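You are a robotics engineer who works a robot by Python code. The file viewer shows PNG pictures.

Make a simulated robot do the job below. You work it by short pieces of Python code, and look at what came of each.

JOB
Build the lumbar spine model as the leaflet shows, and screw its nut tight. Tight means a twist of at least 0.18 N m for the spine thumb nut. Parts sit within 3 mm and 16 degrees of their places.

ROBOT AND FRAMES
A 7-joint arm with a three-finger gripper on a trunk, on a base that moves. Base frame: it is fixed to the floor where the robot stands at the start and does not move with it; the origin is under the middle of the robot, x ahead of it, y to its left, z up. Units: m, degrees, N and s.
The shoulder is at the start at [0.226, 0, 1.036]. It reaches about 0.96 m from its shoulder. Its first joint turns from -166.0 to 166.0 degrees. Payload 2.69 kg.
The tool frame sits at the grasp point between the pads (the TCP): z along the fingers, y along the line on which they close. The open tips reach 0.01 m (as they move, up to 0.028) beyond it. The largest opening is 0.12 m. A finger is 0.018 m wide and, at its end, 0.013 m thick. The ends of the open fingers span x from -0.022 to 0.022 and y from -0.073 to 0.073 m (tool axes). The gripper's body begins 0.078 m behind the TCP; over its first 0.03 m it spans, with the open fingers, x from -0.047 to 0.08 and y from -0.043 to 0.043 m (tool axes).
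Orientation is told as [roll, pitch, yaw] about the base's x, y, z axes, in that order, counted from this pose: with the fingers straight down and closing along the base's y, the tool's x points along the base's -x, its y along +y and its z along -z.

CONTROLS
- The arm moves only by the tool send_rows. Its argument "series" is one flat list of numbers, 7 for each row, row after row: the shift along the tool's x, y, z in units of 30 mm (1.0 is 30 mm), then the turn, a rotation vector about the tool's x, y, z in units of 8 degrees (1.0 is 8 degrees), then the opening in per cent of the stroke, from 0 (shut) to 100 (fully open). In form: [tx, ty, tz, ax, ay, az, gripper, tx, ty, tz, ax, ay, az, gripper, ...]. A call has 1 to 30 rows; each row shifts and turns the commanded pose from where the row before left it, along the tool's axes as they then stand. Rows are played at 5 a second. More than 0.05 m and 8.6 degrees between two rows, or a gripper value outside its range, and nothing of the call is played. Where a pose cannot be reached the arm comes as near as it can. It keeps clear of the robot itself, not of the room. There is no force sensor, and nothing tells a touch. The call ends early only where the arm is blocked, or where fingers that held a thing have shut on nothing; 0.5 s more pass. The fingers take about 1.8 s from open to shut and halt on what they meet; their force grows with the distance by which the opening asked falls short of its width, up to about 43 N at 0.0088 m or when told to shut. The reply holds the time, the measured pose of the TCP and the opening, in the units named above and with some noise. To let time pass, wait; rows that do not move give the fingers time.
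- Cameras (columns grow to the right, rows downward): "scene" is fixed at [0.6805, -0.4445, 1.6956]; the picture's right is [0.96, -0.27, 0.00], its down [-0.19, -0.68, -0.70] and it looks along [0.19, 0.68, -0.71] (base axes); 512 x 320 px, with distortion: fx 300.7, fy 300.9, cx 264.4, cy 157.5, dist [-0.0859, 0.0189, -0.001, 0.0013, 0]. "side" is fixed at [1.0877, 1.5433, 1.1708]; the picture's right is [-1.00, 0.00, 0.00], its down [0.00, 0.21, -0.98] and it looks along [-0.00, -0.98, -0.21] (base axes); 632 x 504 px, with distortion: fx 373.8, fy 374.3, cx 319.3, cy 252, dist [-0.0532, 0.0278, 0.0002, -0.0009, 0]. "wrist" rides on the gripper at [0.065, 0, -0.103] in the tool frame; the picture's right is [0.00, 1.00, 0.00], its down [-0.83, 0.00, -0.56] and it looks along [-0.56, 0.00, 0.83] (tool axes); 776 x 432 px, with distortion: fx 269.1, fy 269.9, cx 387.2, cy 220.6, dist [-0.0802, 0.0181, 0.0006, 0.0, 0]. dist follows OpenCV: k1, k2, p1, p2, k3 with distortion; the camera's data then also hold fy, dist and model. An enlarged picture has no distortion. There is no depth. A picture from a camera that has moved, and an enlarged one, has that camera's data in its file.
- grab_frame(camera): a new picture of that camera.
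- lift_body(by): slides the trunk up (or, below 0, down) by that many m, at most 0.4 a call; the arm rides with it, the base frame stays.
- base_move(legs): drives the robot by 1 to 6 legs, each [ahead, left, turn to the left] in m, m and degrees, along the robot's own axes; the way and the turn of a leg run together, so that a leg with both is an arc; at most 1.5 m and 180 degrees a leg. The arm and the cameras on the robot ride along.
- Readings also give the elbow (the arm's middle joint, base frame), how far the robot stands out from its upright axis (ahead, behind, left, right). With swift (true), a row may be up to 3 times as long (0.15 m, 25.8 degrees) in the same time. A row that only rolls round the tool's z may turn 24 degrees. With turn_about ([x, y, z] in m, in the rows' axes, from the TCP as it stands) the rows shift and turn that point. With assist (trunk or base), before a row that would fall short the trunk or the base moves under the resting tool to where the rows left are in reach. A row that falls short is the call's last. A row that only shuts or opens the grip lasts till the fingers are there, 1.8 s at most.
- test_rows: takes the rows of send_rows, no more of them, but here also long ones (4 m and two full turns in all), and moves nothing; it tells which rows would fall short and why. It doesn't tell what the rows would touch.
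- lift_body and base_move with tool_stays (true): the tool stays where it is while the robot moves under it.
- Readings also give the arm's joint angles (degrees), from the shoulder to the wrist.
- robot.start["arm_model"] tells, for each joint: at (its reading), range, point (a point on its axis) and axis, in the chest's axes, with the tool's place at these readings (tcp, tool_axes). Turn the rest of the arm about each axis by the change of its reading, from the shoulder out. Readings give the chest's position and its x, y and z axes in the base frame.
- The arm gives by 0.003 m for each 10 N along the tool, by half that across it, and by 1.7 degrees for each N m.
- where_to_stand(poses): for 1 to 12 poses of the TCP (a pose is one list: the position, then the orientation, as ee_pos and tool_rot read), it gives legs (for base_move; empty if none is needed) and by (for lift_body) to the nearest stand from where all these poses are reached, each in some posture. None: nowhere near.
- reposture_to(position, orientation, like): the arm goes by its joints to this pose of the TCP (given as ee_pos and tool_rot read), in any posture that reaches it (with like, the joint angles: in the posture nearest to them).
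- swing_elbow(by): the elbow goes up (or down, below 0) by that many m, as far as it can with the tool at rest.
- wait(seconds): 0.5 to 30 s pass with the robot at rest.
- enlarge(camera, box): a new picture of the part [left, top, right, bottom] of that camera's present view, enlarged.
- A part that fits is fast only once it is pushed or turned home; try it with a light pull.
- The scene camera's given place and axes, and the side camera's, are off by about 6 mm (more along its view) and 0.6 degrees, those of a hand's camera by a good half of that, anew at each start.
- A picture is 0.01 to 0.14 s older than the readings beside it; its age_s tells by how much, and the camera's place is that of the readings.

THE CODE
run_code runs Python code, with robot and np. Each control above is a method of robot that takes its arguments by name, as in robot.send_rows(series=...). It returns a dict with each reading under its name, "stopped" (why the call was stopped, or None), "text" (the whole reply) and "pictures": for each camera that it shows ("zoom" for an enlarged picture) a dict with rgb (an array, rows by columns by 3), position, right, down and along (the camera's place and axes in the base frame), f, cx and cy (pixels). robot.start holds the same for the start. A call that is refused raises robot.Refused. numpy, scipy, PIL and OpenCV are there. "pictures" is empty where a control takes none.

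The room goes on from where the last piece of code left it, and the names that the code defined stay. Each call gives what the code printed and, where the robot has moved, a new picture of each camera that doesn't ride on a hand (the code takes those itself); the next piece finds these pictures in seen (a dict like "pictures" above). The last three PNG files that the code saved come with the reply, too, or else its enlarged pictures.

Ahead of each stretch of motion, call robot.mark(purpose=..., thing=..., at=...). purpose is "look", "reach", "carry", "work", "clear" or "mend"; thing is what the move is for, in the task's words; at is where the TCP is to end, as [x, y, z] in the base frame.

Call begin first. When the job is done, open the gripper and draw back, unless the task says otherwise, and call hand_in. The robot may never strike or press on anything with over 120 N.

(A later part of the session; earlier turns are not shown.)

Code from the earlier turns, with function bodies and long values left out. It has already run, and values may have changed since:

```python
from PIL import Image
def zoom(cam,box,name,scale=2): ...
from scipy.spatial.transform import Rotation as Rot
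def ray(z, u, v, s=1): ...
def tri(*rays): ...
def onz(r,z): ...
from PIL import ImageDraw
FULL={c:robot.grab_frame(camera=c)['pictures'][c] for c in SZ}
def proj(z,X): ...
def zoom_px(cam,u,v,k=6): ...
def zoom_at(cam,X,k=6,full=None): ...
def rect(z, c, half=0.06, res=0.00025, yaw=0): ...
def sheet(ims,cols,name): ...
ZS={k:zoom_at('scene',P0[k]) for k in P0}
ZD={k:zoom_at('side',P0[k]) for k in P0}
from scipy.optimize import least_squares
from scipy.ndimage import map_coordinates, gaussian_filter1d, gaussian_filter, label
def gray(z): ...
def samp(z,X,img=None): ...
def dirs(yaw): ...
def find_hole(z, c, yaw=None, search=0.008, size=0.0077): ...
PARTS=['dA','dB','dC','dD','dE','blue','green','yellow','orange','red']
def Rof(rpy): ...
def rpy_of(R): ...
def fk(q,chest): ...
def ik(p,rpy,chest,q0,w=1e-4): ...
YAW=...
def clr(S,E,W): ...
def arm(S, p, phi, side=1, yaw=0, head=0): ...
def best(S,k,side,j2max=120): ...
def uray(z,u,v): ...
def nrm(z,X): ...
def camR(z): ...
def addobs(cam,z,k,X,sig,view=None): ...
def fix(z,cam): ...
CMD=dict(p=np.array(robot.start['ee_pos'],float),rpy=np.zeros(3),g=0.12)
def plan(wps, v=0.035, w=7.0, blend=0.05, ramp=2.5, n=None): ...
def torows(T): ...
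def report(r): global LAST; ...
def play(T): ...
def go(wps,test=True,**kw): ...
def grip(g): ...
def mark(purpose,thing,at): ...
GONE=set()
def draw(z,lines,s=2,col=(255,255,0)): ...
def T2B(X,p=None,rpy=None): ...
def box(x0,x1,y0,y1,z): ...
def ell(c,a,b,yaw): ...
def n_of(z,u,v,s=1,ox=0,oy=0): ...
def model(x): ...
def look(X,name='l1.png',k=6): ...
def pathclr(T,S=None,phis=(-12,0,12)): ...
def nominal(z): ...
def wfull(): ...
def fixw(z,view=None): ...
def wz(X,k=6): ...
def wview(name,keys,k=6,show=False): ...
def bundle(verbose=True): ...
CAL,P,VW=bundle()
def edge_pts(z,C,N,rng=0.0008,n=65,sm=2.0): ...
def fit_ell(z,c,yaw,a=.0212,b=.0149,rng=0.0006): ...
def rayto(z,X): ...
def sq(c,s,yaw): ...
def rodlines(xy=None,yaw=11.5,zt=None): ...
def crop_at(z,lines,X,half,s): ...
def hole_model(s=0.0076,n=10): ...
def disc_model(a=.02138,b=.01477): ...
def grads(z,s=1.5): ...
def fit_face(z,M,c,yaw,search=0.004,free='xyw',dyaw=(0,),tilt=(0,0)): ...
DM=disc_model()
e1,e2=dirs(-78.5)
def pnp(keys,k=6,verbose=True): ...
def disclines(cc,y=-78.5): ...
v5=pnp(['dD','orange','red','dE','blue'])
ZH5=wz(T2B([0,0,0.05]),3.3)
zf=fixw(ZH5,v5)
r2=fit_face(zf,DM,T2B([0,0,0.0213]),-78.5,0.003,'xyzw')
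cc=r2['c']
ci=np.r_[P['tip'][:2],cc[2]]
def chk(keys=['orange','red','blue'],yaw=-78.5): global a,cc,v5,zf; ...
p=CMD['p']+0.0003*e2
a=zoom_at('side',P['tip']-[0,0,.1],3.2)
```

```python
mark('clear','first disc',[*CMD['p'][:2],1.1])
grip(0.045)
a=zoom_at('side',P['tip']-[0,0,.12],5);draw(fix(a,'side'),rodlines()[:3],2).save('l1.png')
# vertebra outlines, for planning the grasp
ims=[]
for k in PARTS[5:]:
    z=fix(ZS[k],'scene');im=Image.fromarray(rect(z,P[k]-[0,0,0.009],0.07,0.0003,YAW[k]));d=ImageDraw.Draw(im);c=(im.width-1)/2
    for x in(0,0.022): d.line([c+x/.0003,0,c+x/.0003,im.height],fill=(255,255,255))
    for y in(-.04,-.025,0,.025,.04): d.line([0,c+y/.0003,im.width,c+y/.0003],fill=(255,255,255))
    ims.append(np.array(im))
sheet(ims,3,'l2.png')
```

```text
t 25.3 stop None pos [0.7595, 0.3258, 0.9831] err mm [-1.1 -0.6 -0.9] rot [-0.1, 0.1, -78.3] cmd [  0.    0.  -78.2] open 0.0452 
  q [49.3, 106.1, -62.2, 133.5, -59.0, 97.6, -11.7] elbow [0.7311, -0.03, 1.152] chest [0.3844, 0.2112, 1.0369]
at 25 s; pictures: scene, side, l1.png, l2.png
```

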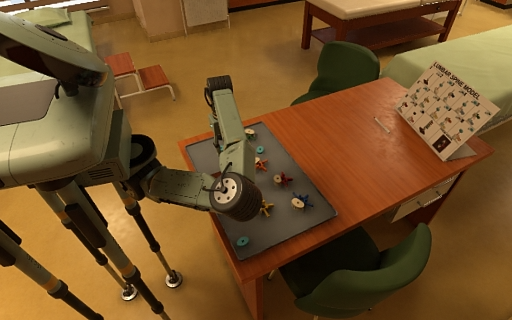

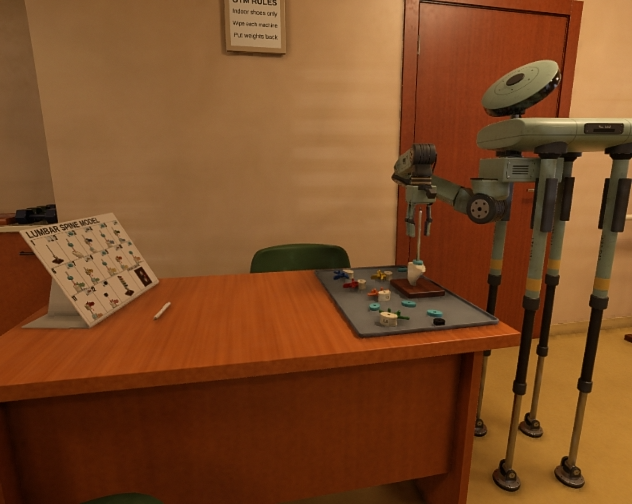

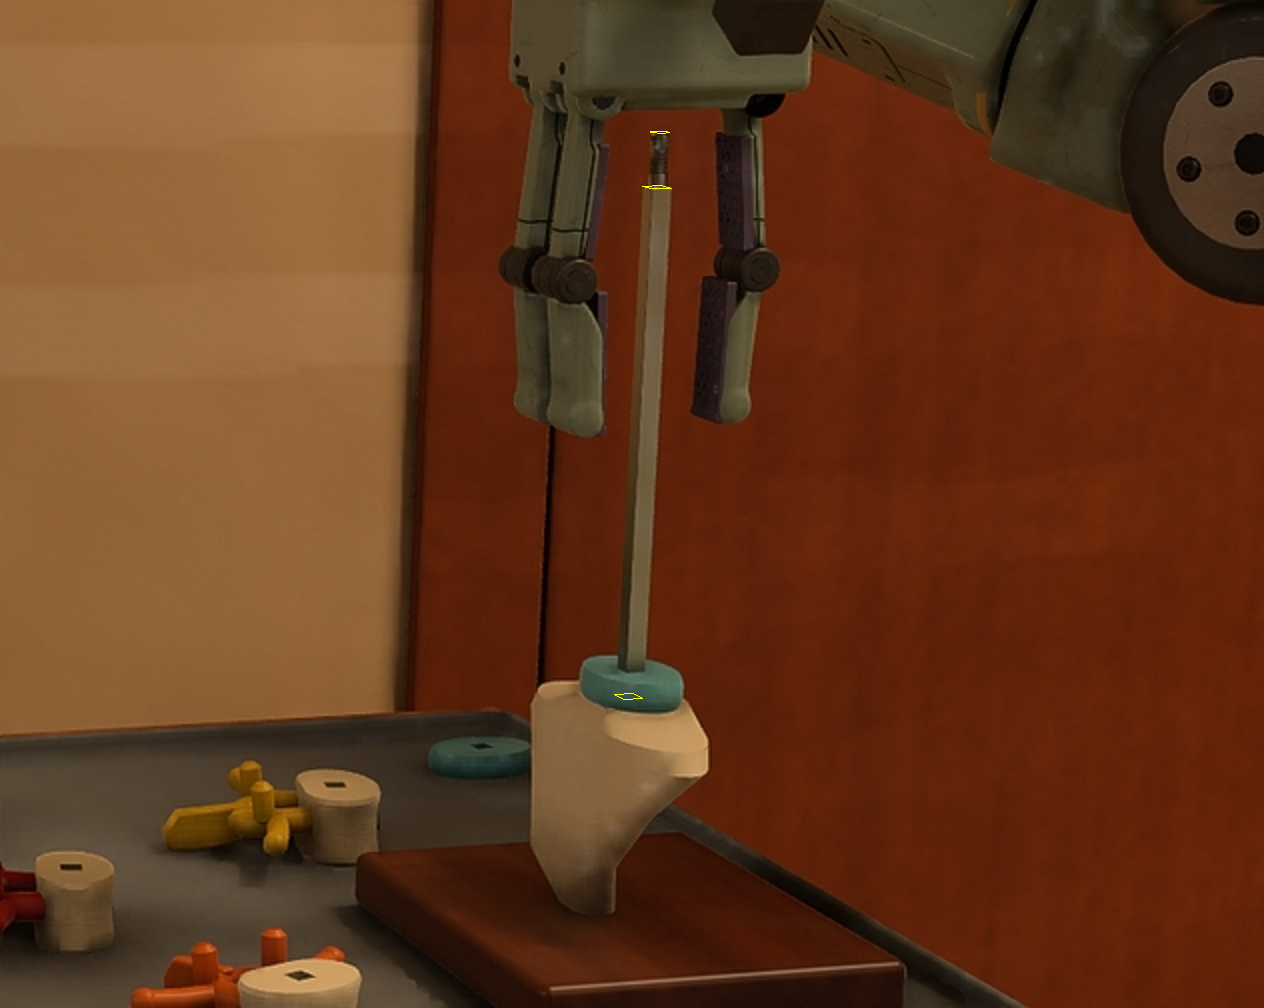

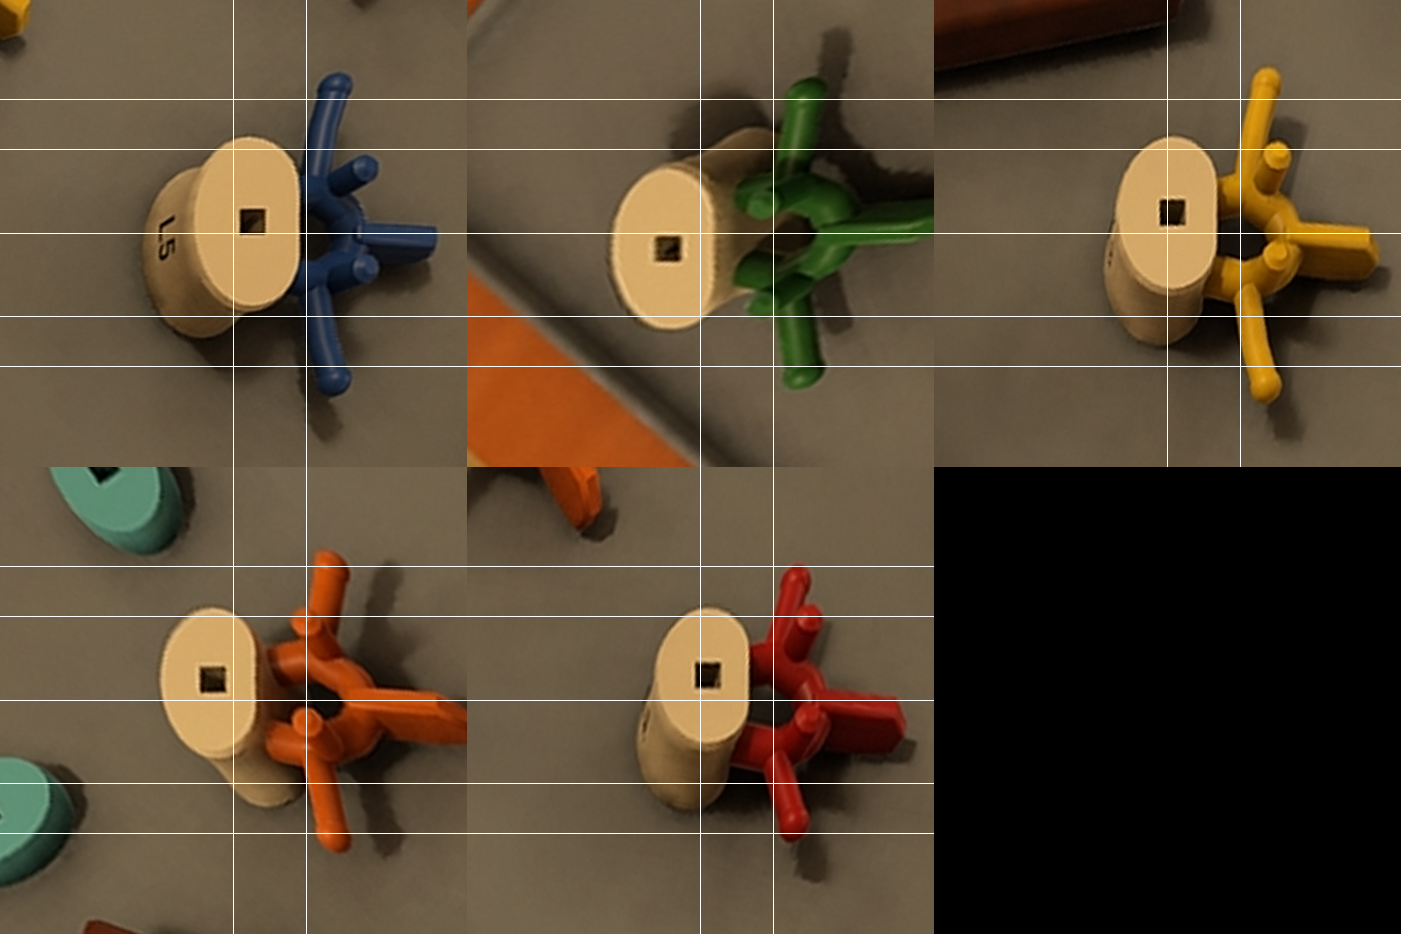

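```python
NV=0
def obstacles():
    e1,e2=dirs(11.5);c=P['tip'][:2];O=[np.r_[c,z] for z in np.arange(0.86,1.054,0.006)]+[P['tip']]
    for y in np.linspace(-.055,.055,7):
        for x in(-.012,.02): O.append(np.r_[c,0.862]+e2*y+e1*x)
    for t in np.linspace(0,1,12):
        for X in([-.0655+.128*t,-.079],[-.0655+.128*t,.079],[.0625,-.079+.158*t],[-.0655,-.079+.158*t]): O.append(np.r_[c,0.787]+X[0]*e1+X[1]*e2)
    for i in range(NV):
        z=0.8605+0.036*(i+1)
        for X in([.065,0,-.012],[.05,0,-.004],[.03,.05,-.005],[.03,-.05,-.005],[.03,.018,.008],[.03,-.018,.008],[0,.026,0],[0,-.026,0],[-.017,0,0]): O.append(np.r_[c,z+X[2]]+X[0]*e1+X[1]*e2)
    return np.array(O)
def handclr(T):
    O=obstacles();out=[]
    for t in T:
        X=(O-t[:3])@Rof(t[3:6]);g=t[6]/2
        B=[([-.06,-.045,-.24],[.04,.045,-.078]),([.04,-.02,-.135],[.092,.02,-.083]),([-.022,g,-.078],[.022,g+.02,.028]),([-.009,-g-.02,-.078],[.009,-g,.028])]
        out.append(int(1000*min(np.linalg.norm(np.maximum(0,np.maximum(np.array(lo)-X,X-np.array(hi))),axis=1).min() for lo,hi in B)))
    return out
def check(T): print(len(T),robot.test_rows(series=torows(T))['text'],'\narm',pathclr(T),'\nhand',handclr(T))
HOFF=np.array([0.0,0.0,0])
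def above(k,z,back=0.0): return np.r_[(P[k]-back*dirs(YAW[k])[0])[:2]+[0.0008,0],z]
e1,e2=dirs(-78.5)
T=plan([(CMD['p']+0.07*e1+[0,0,0.025],-68,0.052),([0.93,0.18,0.96],15,0.066),(above('blue',0.85,0.001),32.1,0.066)],blend=0.06,w=8)
check(T)
```

```text
18 every row is in reach 
arm [107, 122, 139, 146, 151, 155, 160, 166, 173, 180, 188, 196, 203, 209, 214, 218, 223, 225] 
hand [12, 20, 31, 31, 28, 29, 37, 50, 67, 87, 108, 123, 127, 133, 128, 122, 122, 123]
at 25 s; pictures: scene, side
```

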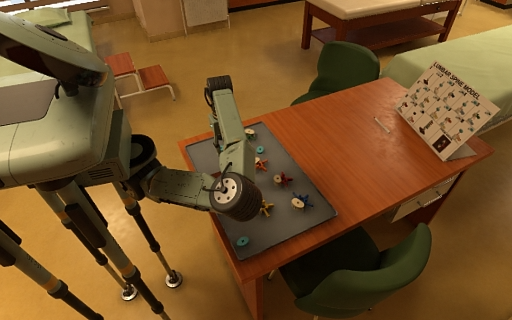

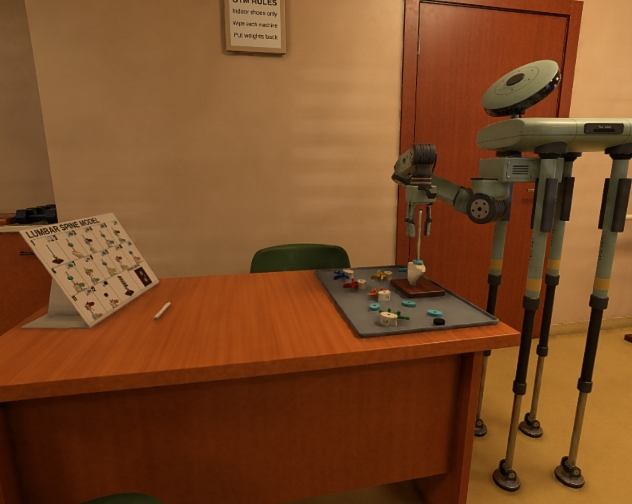

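```python
mark('reach','blue vertebra L5',above('blue',0.797))
play(T)
def B2T(X): return (np.array(X)-CMD['p'])@Rof(CMD['rpy'])
def learn_outline(z,c,yaw):
    # top face outline of a vertebra, by the brightness fall from inside out
    e1,e2=dirs(yaw);th=np.radians(np.arange(0,360,3));rs=np.arange(0.010,0.030,0.00004);out=[]
    for t in th:
        d=e1*np.cos(t)+e2*np.sin(t);g=samp(z,c+rs[:,None]*d);G=-gaussian_filter1d(g,3,order=1)
        i=np.argmax(G>0.35*G.max())
        while i+1<len(G) and G[i+1]>G[i]: i+=1
        out.append(rs[i])
    out=np.array(out);Bm=np.stack([np.cos(n*th) for n in range(11)],1)
    s=least_squares(lambda x:(Bm@x-out*1000),np.linalg.lstsq(Bm,out*1000,rcond=None)[0],loss='cauchy',f_scale=0.06)
    r=Bm@s.x/1000;C=np.c_[r*np.cos(th),r*np.sin(th),0*r];t=np.roll(C,-1,0)-np.roll(C,1,0);N=np.c_[t[:,1],-t[:,0],0*r];N/=np.linalg.norm(N,axis=1)[:,None]
    print('outline x',C[:,0].min().round(4),C[:,0].max().round(4),'width',(2*C[:,1].max()).round(4),'at x',C[C[:,1].argmax(),0].round(4),'med',np.median(abs(s.fun)).round(3))
    h=hole_model();return np.r_[C,h[0]],np.r_[N,h[1]]
def mlines(M,c,yaw,tilt=(0,0)):
    R=Rot.from_euler('xyz',[*tilt,yaw],degrees=True).as_matrix();C=M[0][:120]@R.T+c;return [np.r_[C,C[:1]],np.array(sq(np.zeros(3),.0076,0))@R.T+c]
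VM={}
def survey(k):
    global zf,hh
    wfull();zf=fixw(wz(P[k]+0.008*dirs(YAW[k])[0],3.6));hh=find_hole(zf,P[k],YAW[k],0.004);print(hh,'in tool mm',B2T(hh['c'])*1000)
    if k in PARTS[5:]: VM[k]=learn_outline(zf,hh['c'],hh['yaw'])
    else: VM[k]=DM
    r=fit_face(zf,VM[k],hh['c'],YAW[k],0.003,'xyw');print(r,'in tool mm',B2T(r['c'])*1000);hh=r
    g=CMD['g']/2;zz=CMD['p'][2]-P[k][2]+0.008
    L=mlines(VM[k],r['c'],r['yaw'])+[T2B(box(.004,.022,g,g+.013,zz)),T2B(box(-.022,-.004,g,g+.013,zz)),T2B(box(-.009,.009,-g,-g-.013,zz))]
    draw(zf,L,2).save('l1.png')
survey('blue')
```

```text
t 29.2 stop None pos [0.9781, 0.1599, 0.8482] err mm [-2.6 -1.8 -1.8] rot [0.0, 0.1, 31.5] cmd [ 0.   0.  32.1] open 0.0644 
  q [57.8, 92.5, -85.3, 104.2, -86.4, 94.0, -165.3] elbow [0.7039, -0.0762, 1.0557] chest [0.3848, 0.2118, 1.0379]
{'c': array([0.9831, 0.1636, 0.7914]), 'yaw': np.float64(31.646886515713213), 's': array([7.6292, 7.6284]), 'score': 0.9518410563468933, 'rms': 0.015285157991013003} in tool mm [-3.0441  0.4191 58.5559]
outline x -0.0174 0.0141 width 0.0503 at x 0.0 med 0.043
{'c': array([0.9831, 0.1636, 0.7914]), 'yaw': 31.92, 'tilt': array([0., 0.]), 'med': 0.07} in tool mm [-3.0391  0.4228 58.5559]
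at 29 s; pictures: scene, side, l1.png
```

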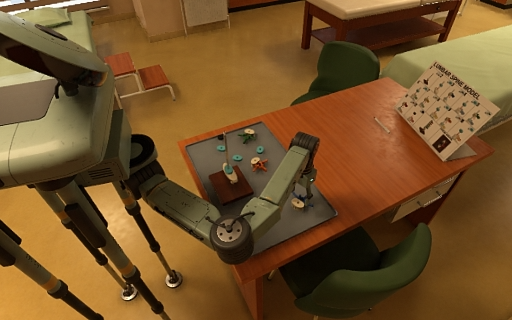

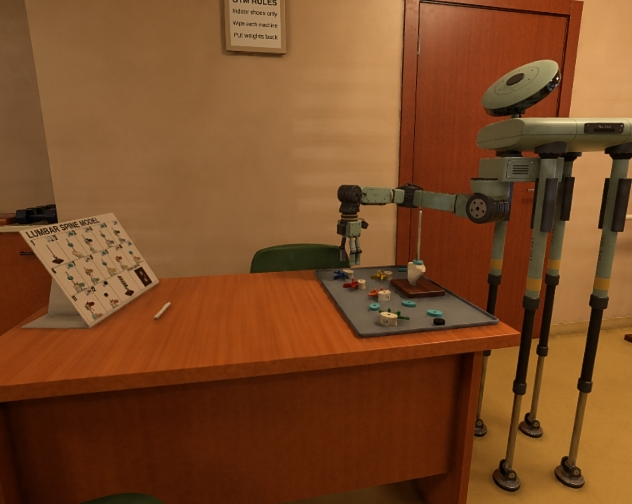

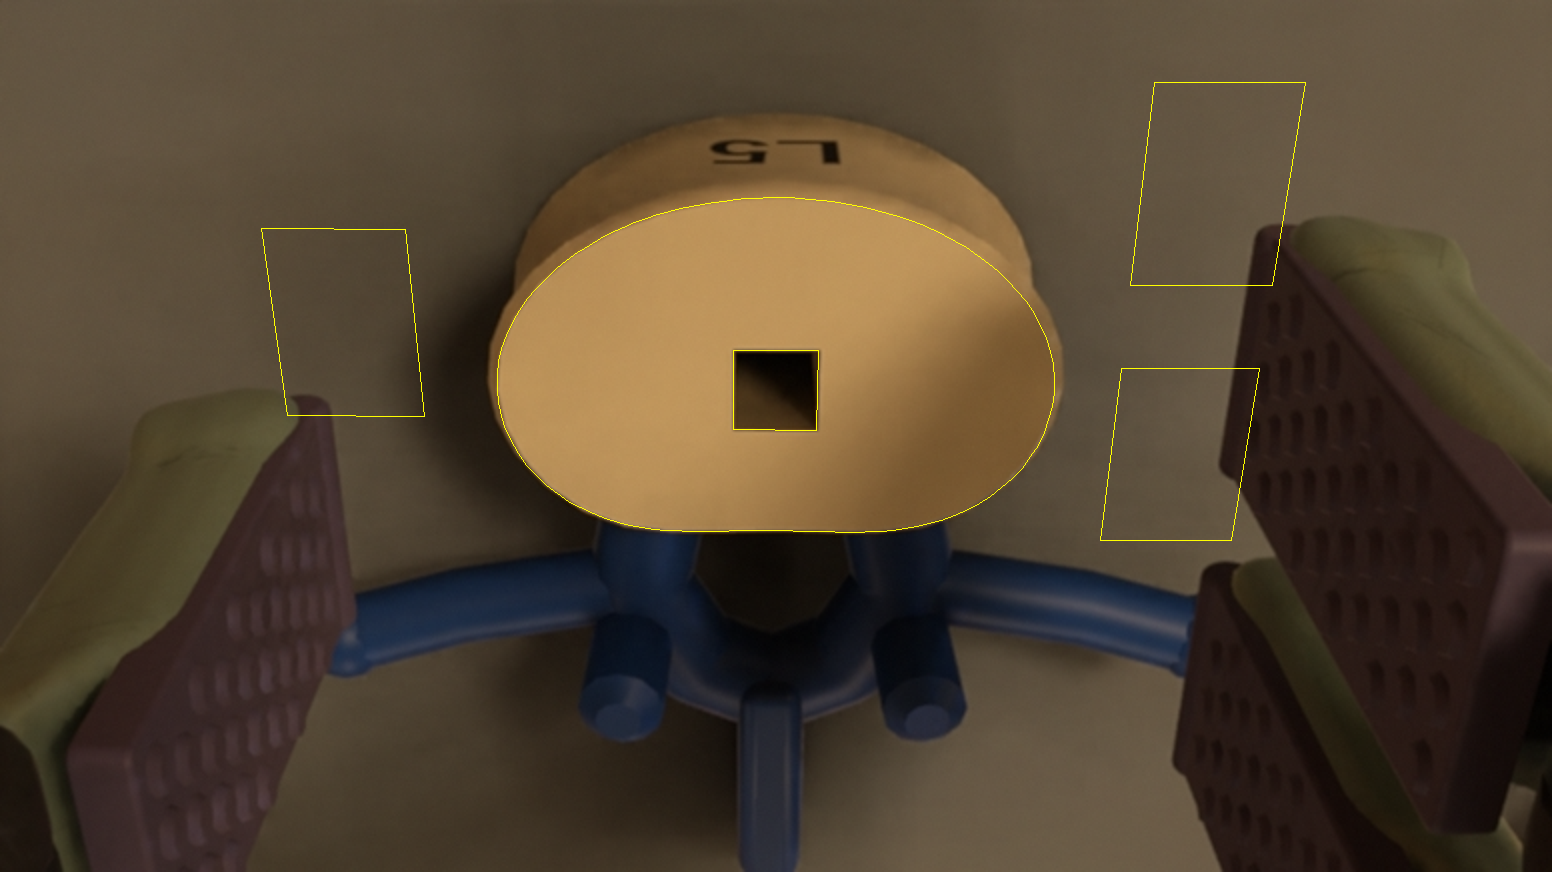

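```python
e1,e2=dirs(YAW['blue'])
p=CMD['p']-0.0003*e1+0.0006*e2
go([(np.r_[p[:2],0.796],None,0.0644)],v=0.018)
def inhand(k,zt=0.0045,free='xyzw',show='l1.png',yaw=None,zoomk=3.0):
    global zf,hh
    wfull();zf=fixw(wz(T2B([-0.002,0,zt+0.003]),zoomk))
    y=CMD['rpy'][2] if yaw is None else yaw
    r=fit_face(zf,VM[k],T2B([-0.001,0,zt]),y,0.004,'xyzw',dyaw=(-3,-1.5,0,1.5,3))
    r=fit_face(zf,VM[k],r['c'],r['yaw'],0,'xyzw');print(r,'in tool mm',(B2T(r['c'])*1000).round(2),'dyaw',round(r['yaw']-CMD['rpy'][2],2))
    r2=fit_face(zf,VM[k],r['c'],r['yaw'],0,'xyzwrp');print(r2,'in tool mm',(B2T(r2['c'])*1000).round(2))
    hh=r
    if show: draw(zf,mlines(VM[k],r['c'],r['yaw']),2).save(show)
    return r,r2
inhand('blue')
```

```text
t 30.7 stop None pos [0.9784, 0.1625, 0.7954] err mm [-1.8  0.5 -0.6] rot [0.0, -0.1, 31.5] cmd [ 0.   0.  32.1] open 0.0644 
  q [57.8, 89.0, -90.3, 104.8, -91.1, 89.9, -164.8] elbow [0.705, -0.0774, 1.0307] chest [0.3848, 0.2118, 1.0379]
{'c': array([0.9826, 0.1615, 0.7908]), 'yaw': 32.17, 'tilt': array([0., 0.]), 'med': 0.11} in tool mm [-1.79 -1.74  5.21] dyaw 0.07
{'c': array([0.9826, 0.1615, 0.7908]), 'yaw': 32.27, 'tilt': array([ 0.13, -0.03]), 'med': 0.11} in tool mm [-1.8  -1.74  5.22]
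at 31 s; pictures: scene, side, l1.png
```

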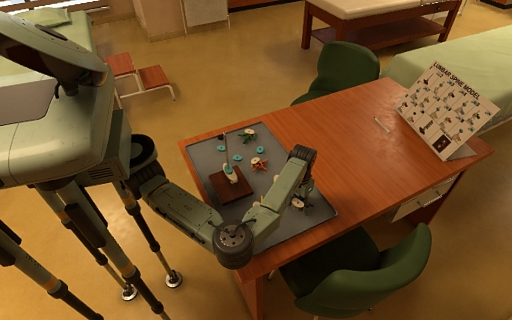

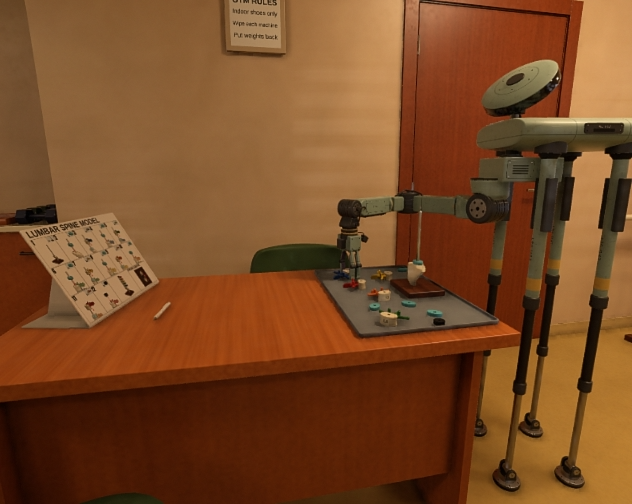

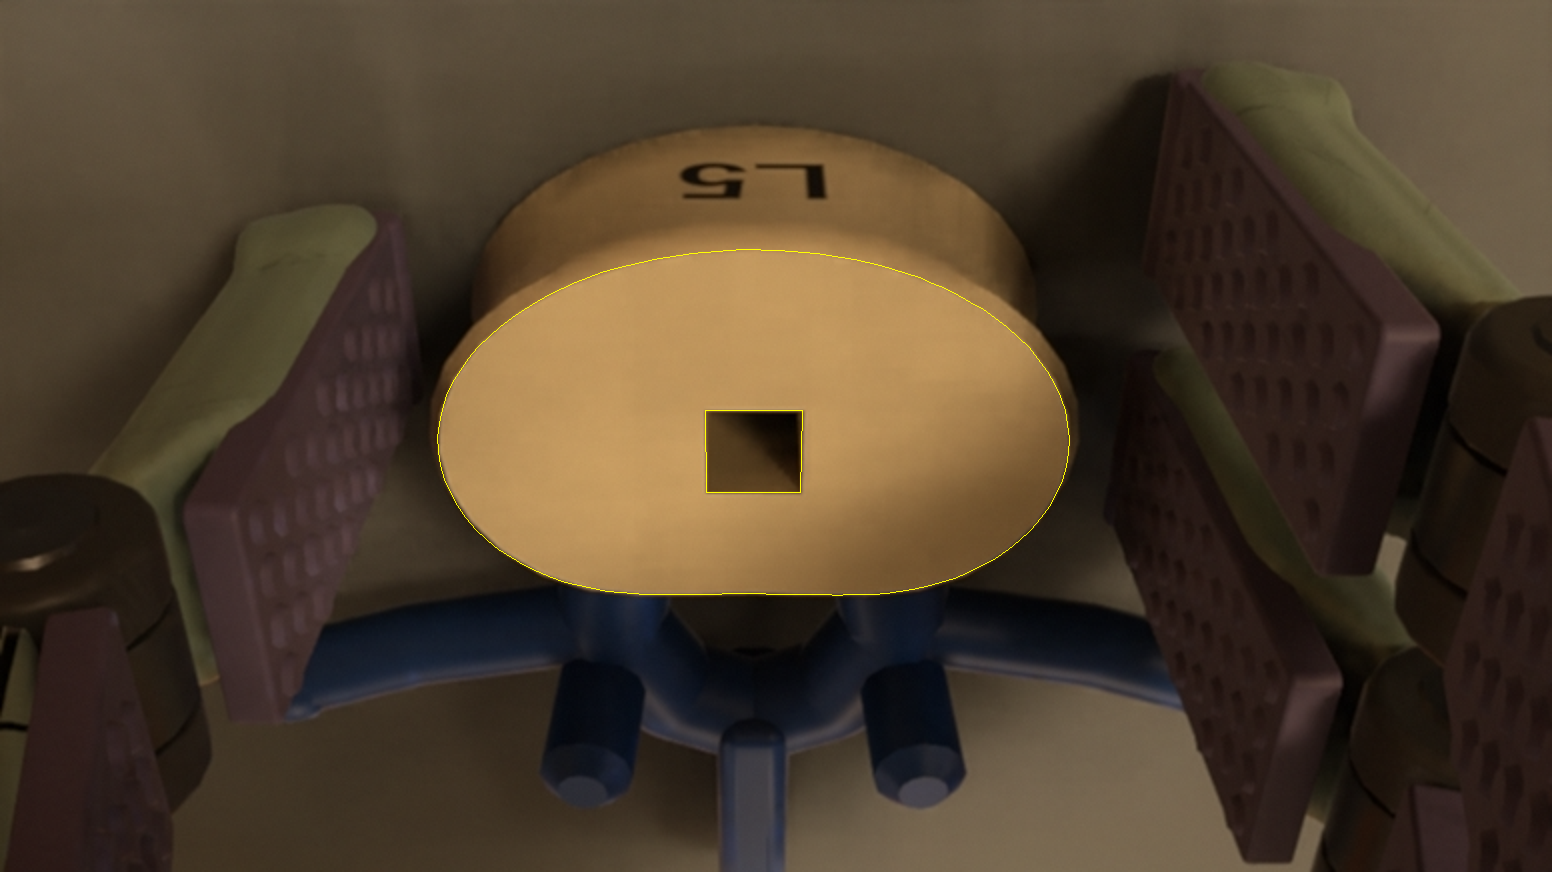

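```python
grip(0.046)
r,r2=inhand('blue')
a,b=look(P['blue'],'l2.png')
```

```text
t 31.8 stop None pos [0.9784, 0.1624, 0.7956] err mm [-1.8  0.4 -0.4] rot [-0.1, -0.1, 32.0] cmd [ 0.   0.  32.1] open 0.0515 
  q [57.8, 89.0, -90.3, 104.9, -91.1, 89.9, -165.3] elbow [0.7015, -0.0805, 1.031] chest [0.3848, 0.2118, 1.0379]
{'c': array([0.9821, 0.1635, 0.7906]), 'yaw': 30.39, 'tilt': array([0., 0.]), 'med': 0.15} in tool mm [-2.43  0.26  5.41] dyaw -1.71
{'c': array([0.9821, 0.1635, 0.7906]), 'yaw': 30.45, 'tilt': array([0.07, 0.11]), 'med': 0.14} in tool mm [-2.4   0.26  5.35]
at 32 s; pictures: scene, side, l1.png, l2.png
```

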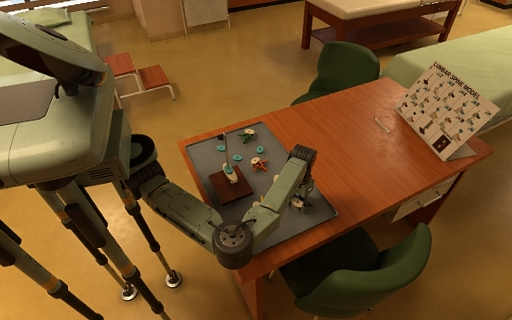

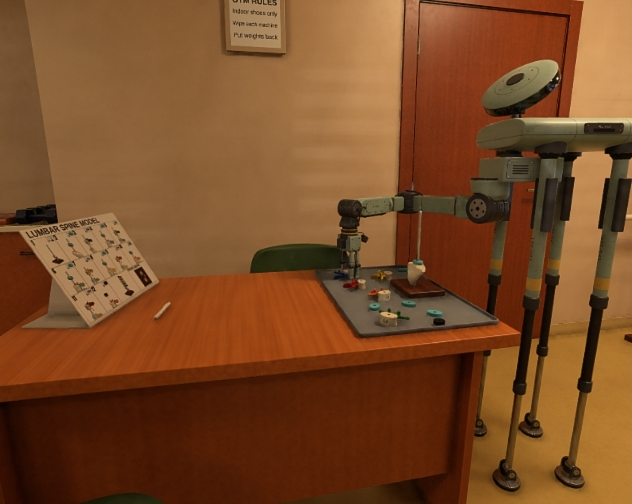

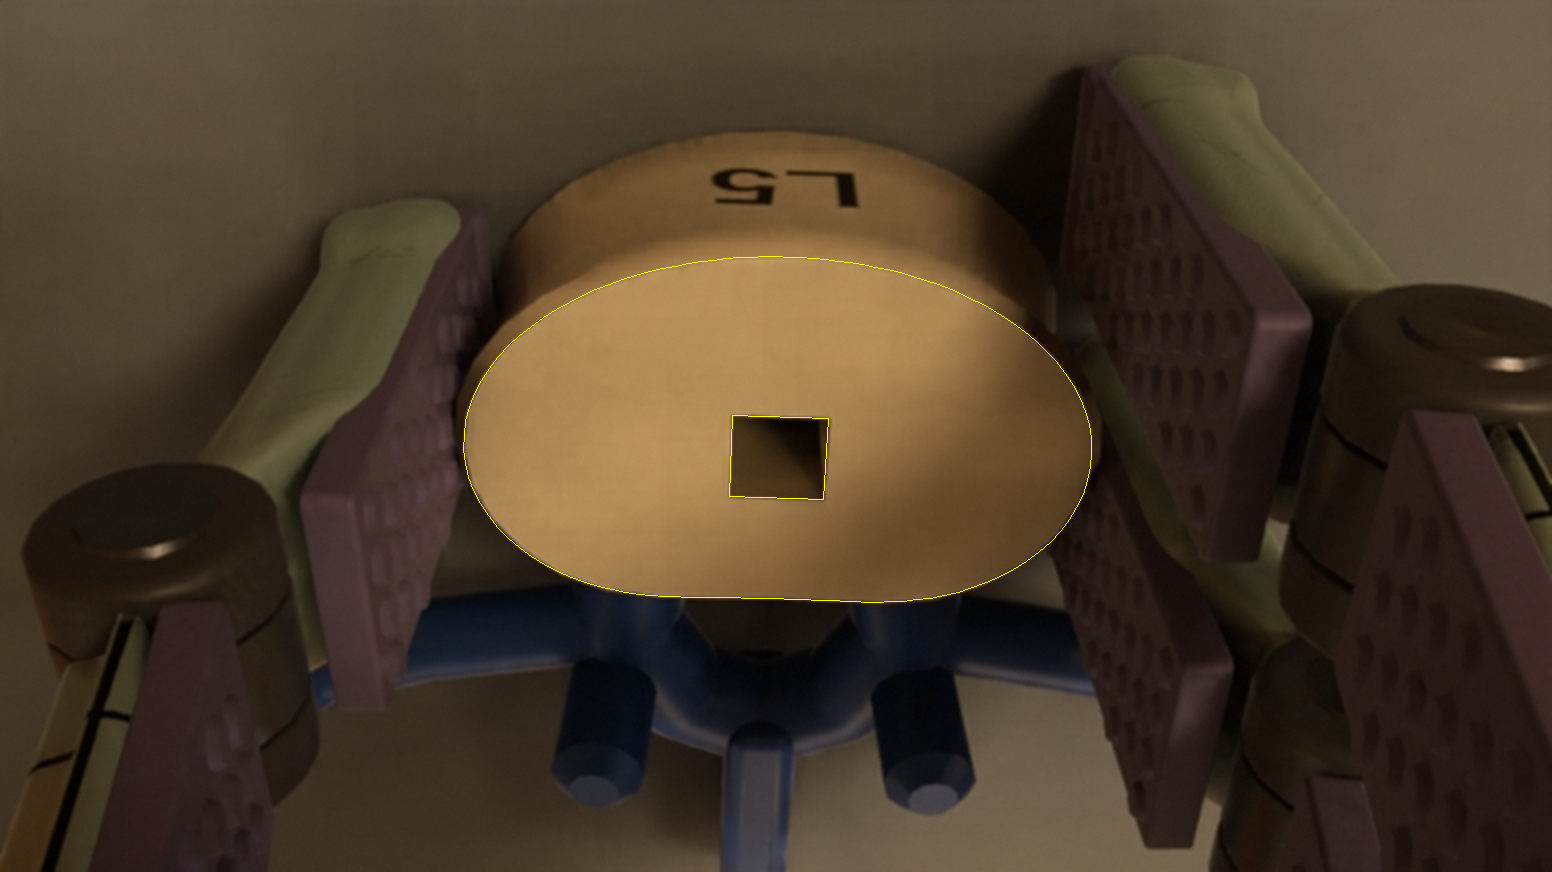

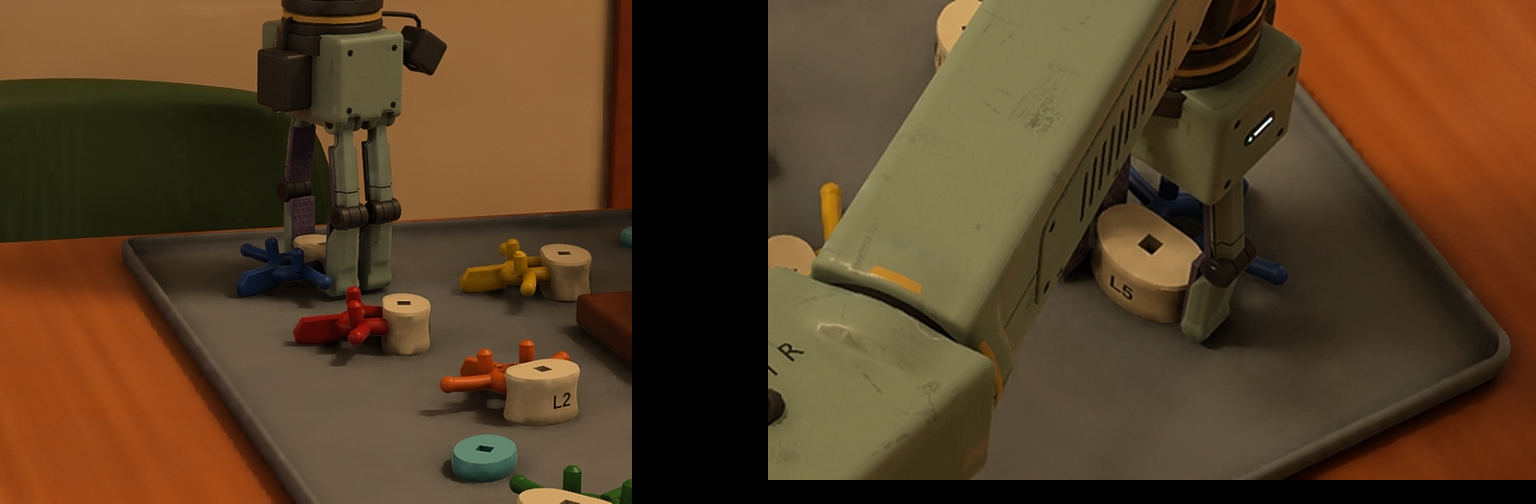

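```python
GONE.add('blue')
SYS=np.array([0.0011,0.0,0])
def over_rod(r,H,gap=0.004,target=11.5):
    off=B2T(r['c']);y=target-(r['yaw']-CMD['rpy'][2])
    return P['tip']+SYS+[0,0,H+gap]-Rof([0,0,y])@off,y
p,y=over_rod(r,0.026);print(p,y)
T=plan([(CMD['p']+[0,0,0.09],None,None),([0.85,0.26,1.10],y,None),(p+[0,0,0.018],None,None),(p,None,None)],blend=[0.07,0.06,0.016],ramp=3)
check(T)
mark('carry','blue vertebra L5',[*p[:2],0.984])
play(T)
def rimlines(M,c,yaw,grow=0.00085,tilt=(0,0)):
    R=Rot.from_euler('xyz',[*tilt,yaw],degrees=True).as_matrix();o=[]
    for g,dz in((0,0),(grow,-.002),(grow,-.024),(0,-.026)):
        C=(M[0][:120]+g*M[1][:120]+[0,0,dz])@R.T+c;o.append(np.r_[C,C[:1]])
    return o
def vcheck(k,zoomk=2.6):
    global a
    r,r2=inhand(k,0.0054,show=None)
    z=fixw(wz(T2B([0,0,0.04]),zoomk))
    sheet([np.array(crop_at(z,L_,T2B([0,0,0.04]),(120,215),3)) for L_ in([],mlines(VM[k],r['c'],r['yaw'])+rodlines(r['c'][:2]))],2,'l2.png')
    a=zoom_at('side',P['tip']);ci=np.r_[P['tip'][:2],r['c'][2]]
    crop_at(fix(a,'side'),rimlines(VM[k],ci,11.5)+rodlines(),ci-[0,0,.025],(75,65),7).save('l1.png')
    return r
r=vcheck('blue')
crop_at(fix(ZD['blue'],'side'),rimlines(VM['blue'],P['blue'],32),P['blue']-[0,0,.012],(60,40),8).save('l3.png')
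```

```text
[0.7572 0.3251 1.0884] 13.21
17 every row is in reach 
arm [224, 224, 224, 221, 216, 210, 205, 205, 208, 213, 216, 213, 209, 203, 197, 189, 183] 
hand [127, 127, 132, 137, 143, 141, 137, 134, 122, 104, 82, 56, 32, 23, 28, 27, 23]
t 33.2 stop stopped in row 5: the held thing left the tool; the commanded pose is now the measured one pos [0.9602, 0.1728, 0.907] err mm [ 203.  -152.3 -181.4] rot [-0.1, -0.5, 29.4] cmd [ 0.   0.  13.2] open 0.0456 
  q [58.1, 97.4, -79.9, 106.5, -80.2, 97.2, -160.1] elbow [0.6989, -0.0749, 1.0893] chest [0.3848, 0.2118, 1.0379]
time_s: 33.2
ee_pos: [0.9602, 0.1728, 0.907]
tool_rot: [-0.1, -0.5, 29.4]
opening: 0.0456
joint angles: [58.1, 97.4, -79.9, 106.5, -80.2, 97.2, -160.1]
elbow: [0.6989, -0.0749, 1.0893]
joints allow a turn about the tool's z of: [340.0, -10.0]
trunk travel left (down, up): [-0.615, -0.001]
robot x, y, heading: [0.2607, 0.2174, -0.3]
stands out: [0.752, 0.306, 0.306, 0.351]
chest position: [0.3848, 0.2118, 1.0379]
chest axes: [[1.0, -0.0061, 0.0], [0.0061, 1.0, 0.0001], [0.0, -0.0001, 1.0]]
stopped in row 5: the held thing left the tool; the commanded pose is now the measured one
{'c': array([0.7544, 0.3242, 1.0827]), 'yaw': 11.87, 'tilt': array([0., 0.]), 'med': 0.41} in tool mm [ 2.89 -0.21  5.7 ] dyaw -1.34
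{'c': array([0.7539, 0.324 , 1.0835]), 'yaw': 15.22, 'tilt': array([2.35, 3.03]), 'med': 0.37} in tool mm [ 3.46 -0.35  4.86]
at 33 s; pictures: scene, side, l2.png, l1.png, l3.png
```

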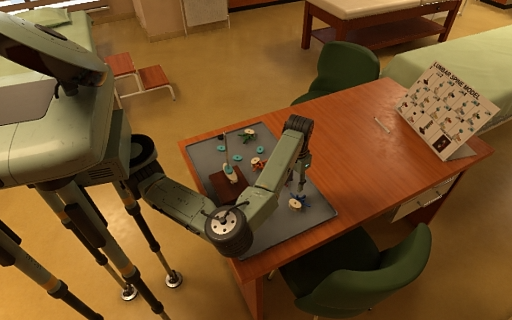

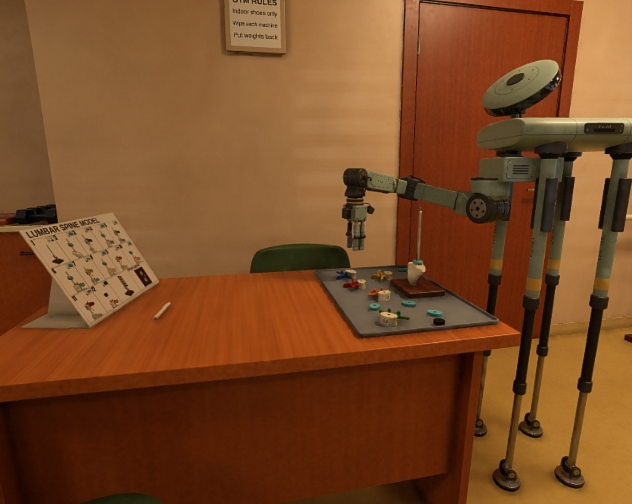

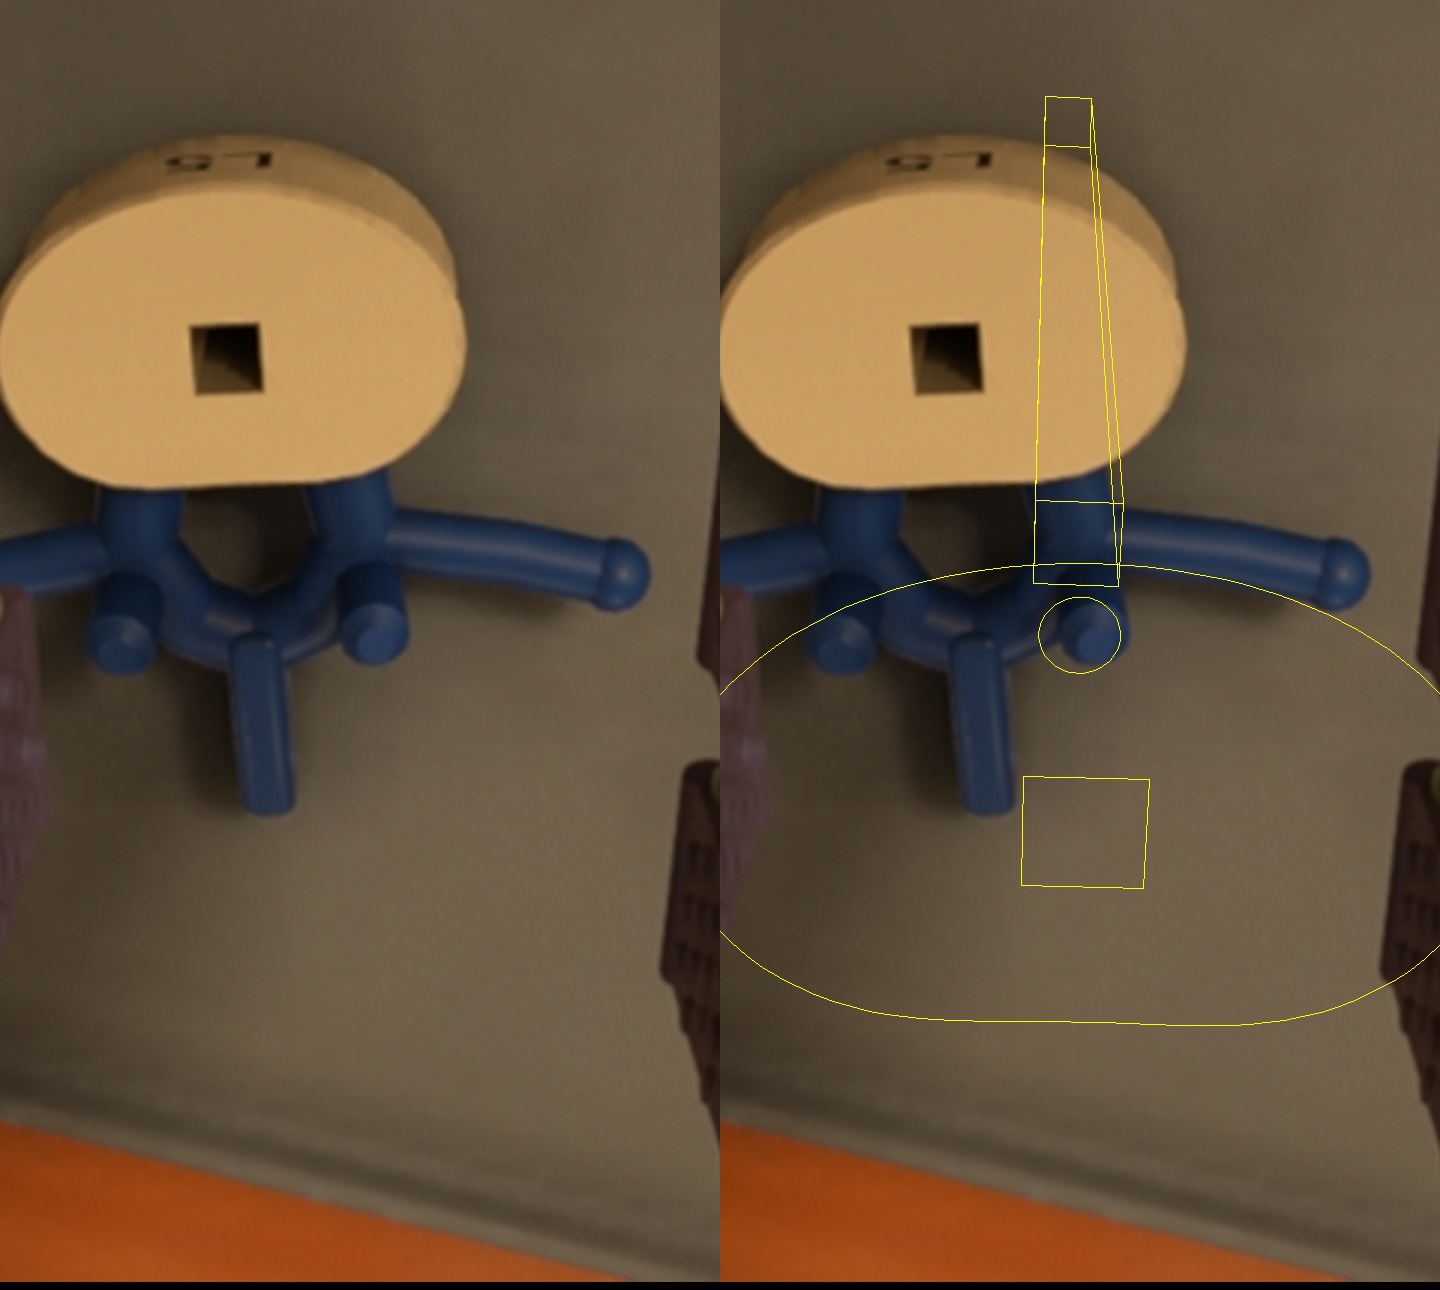

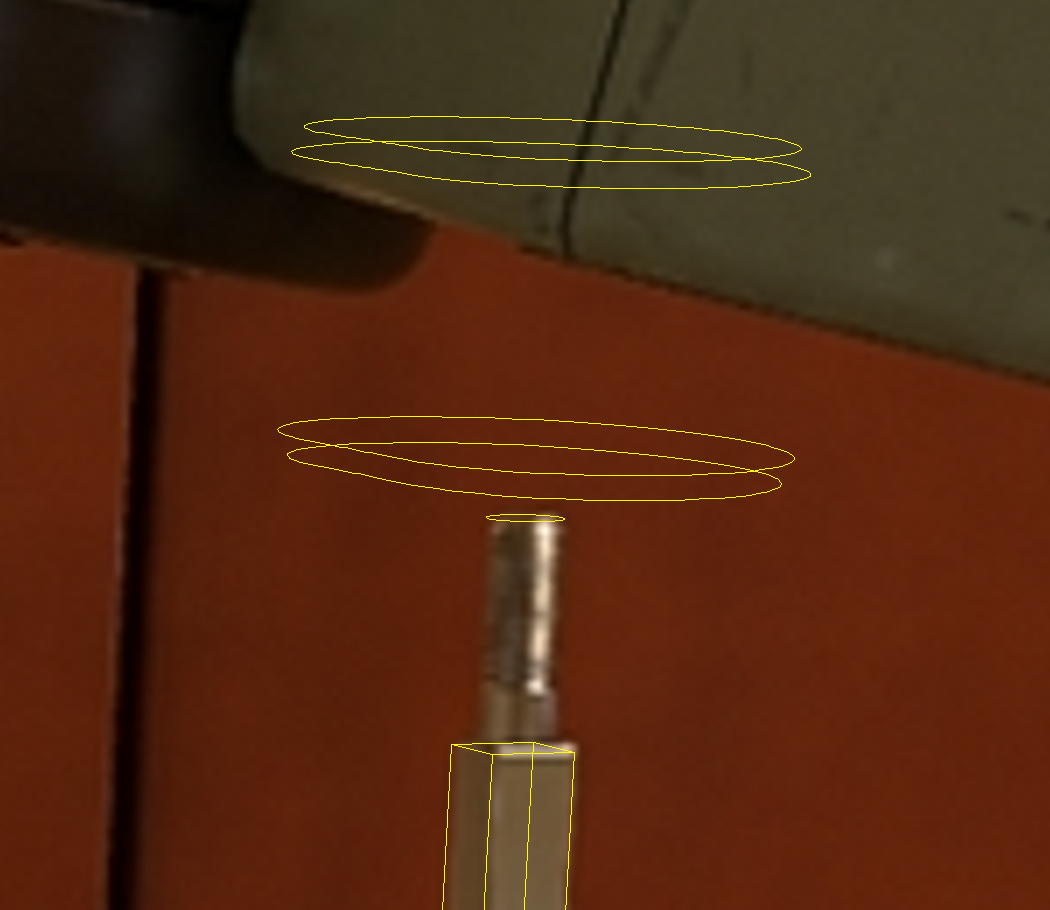

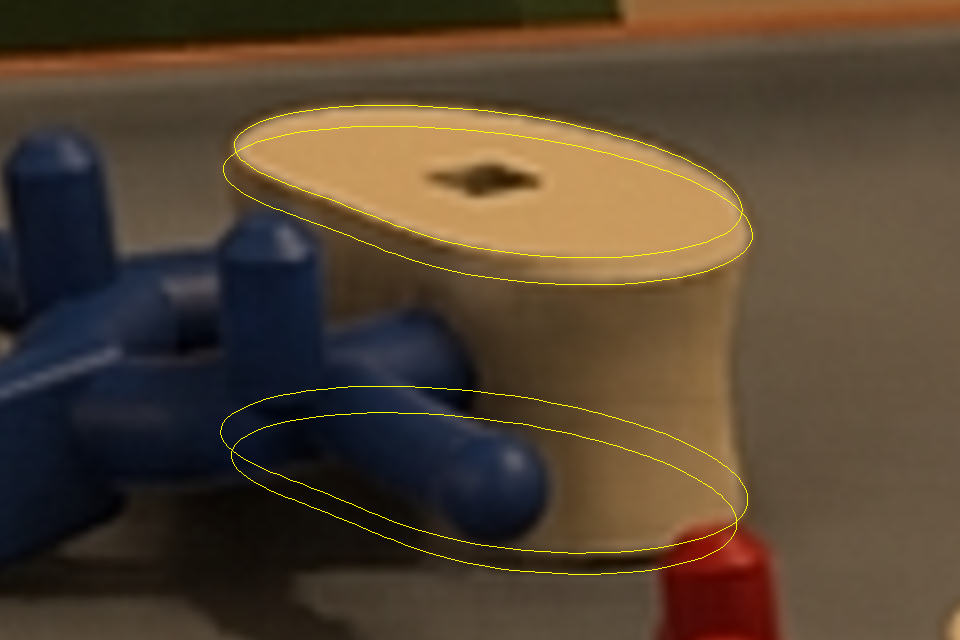

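```python
GONE.discard('blue')
CMD.update(p=np.array(LAST['ee_pos'],float),rpy=np.array(LAST['tool_rot'],float),g=0.046)
def play(T):
    assert len(T)<=30,len(T)
    r=robot.send_rows(series=torows(T))
    CMD.update(p=T[-1,:3].copy(),rpy=T[-1,3:6].copy(),g=T[-1,6]);report(r)
    if r['stopped']:
        CMD.update(p=np.array(r['ee_pos'],float),rpy=np.array(r['tool_rot'],float));raise RuntimeError('stopped')
    return r
a,b=look(P['blue'],'l2.png')
print(P['blue'],find_hole(fix(ZS['blue'],'scene'),P['blue'],32,0.004))
print(fit_face(fix(ZS['blue'],'scene'),VM['blue'],P['blue'],32,0.004))
h=find_hole(fix(b,'scene'),P['blue'],32,0.008);print(h)
print(fit_face(fix(b,'scene'),VM['blue'],h['c'],h['yaw'],0.002))
wfull();z=fixw(wz(P['blue']+0.02*dirs(32)[0],4));h2=find_hole(z,h['c'],32,0.006);print(h2);print(fit_face(z,VM['blue'],h2['c'],h2['yaw'],0.002,'xyzw'))
Image.fromarray(FULL['wrist']['rgb']).save('w.png')
```

```text
[0.9808 0.1622 0.7914] {'c': array([0.9807, 0.1622, 0.7914]), 'yaw': np.float64(32.268833603815615), 's': array([7.5916, 7.651 ]), 'score': 0.961222767829895, 'rms': 0.04600448831965084}
{'c': array([0.979 , 0.1611, 0.7914]), 'yaw': 31.07, 'tilt': array([0., 0.]), 'med': 0.04}
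{'c': array([0.9703, 0.1632, 0.7914]), 'yaw': np.float64(32.64090937648495), 's': array([7.6008, 7.5532]), 'score': 0.5846759080886841, 'rms': 0.03807862120424236}
{'c': array([0.9688, 0.162 , 0.7914]), 'yaw': 31.66, 'tilt': array([0., 0.]), 'med': 0.05}
{'c': array([0.9683, 0.1614, 0.7914]), 'yaw': np.float64(32.21098967248904), 's': array([7.4934, 7.5288]), 'score': 0.9559105634689331, 'rms': 0.013437766784886306}
{'c': array([0.9691, 0.1617, 0.7886]), 'yaw': 32.19, 'tilt': array([0., 0.]), 'med': 0.05}
at 33 s; pictures: l2.png, w.png
```

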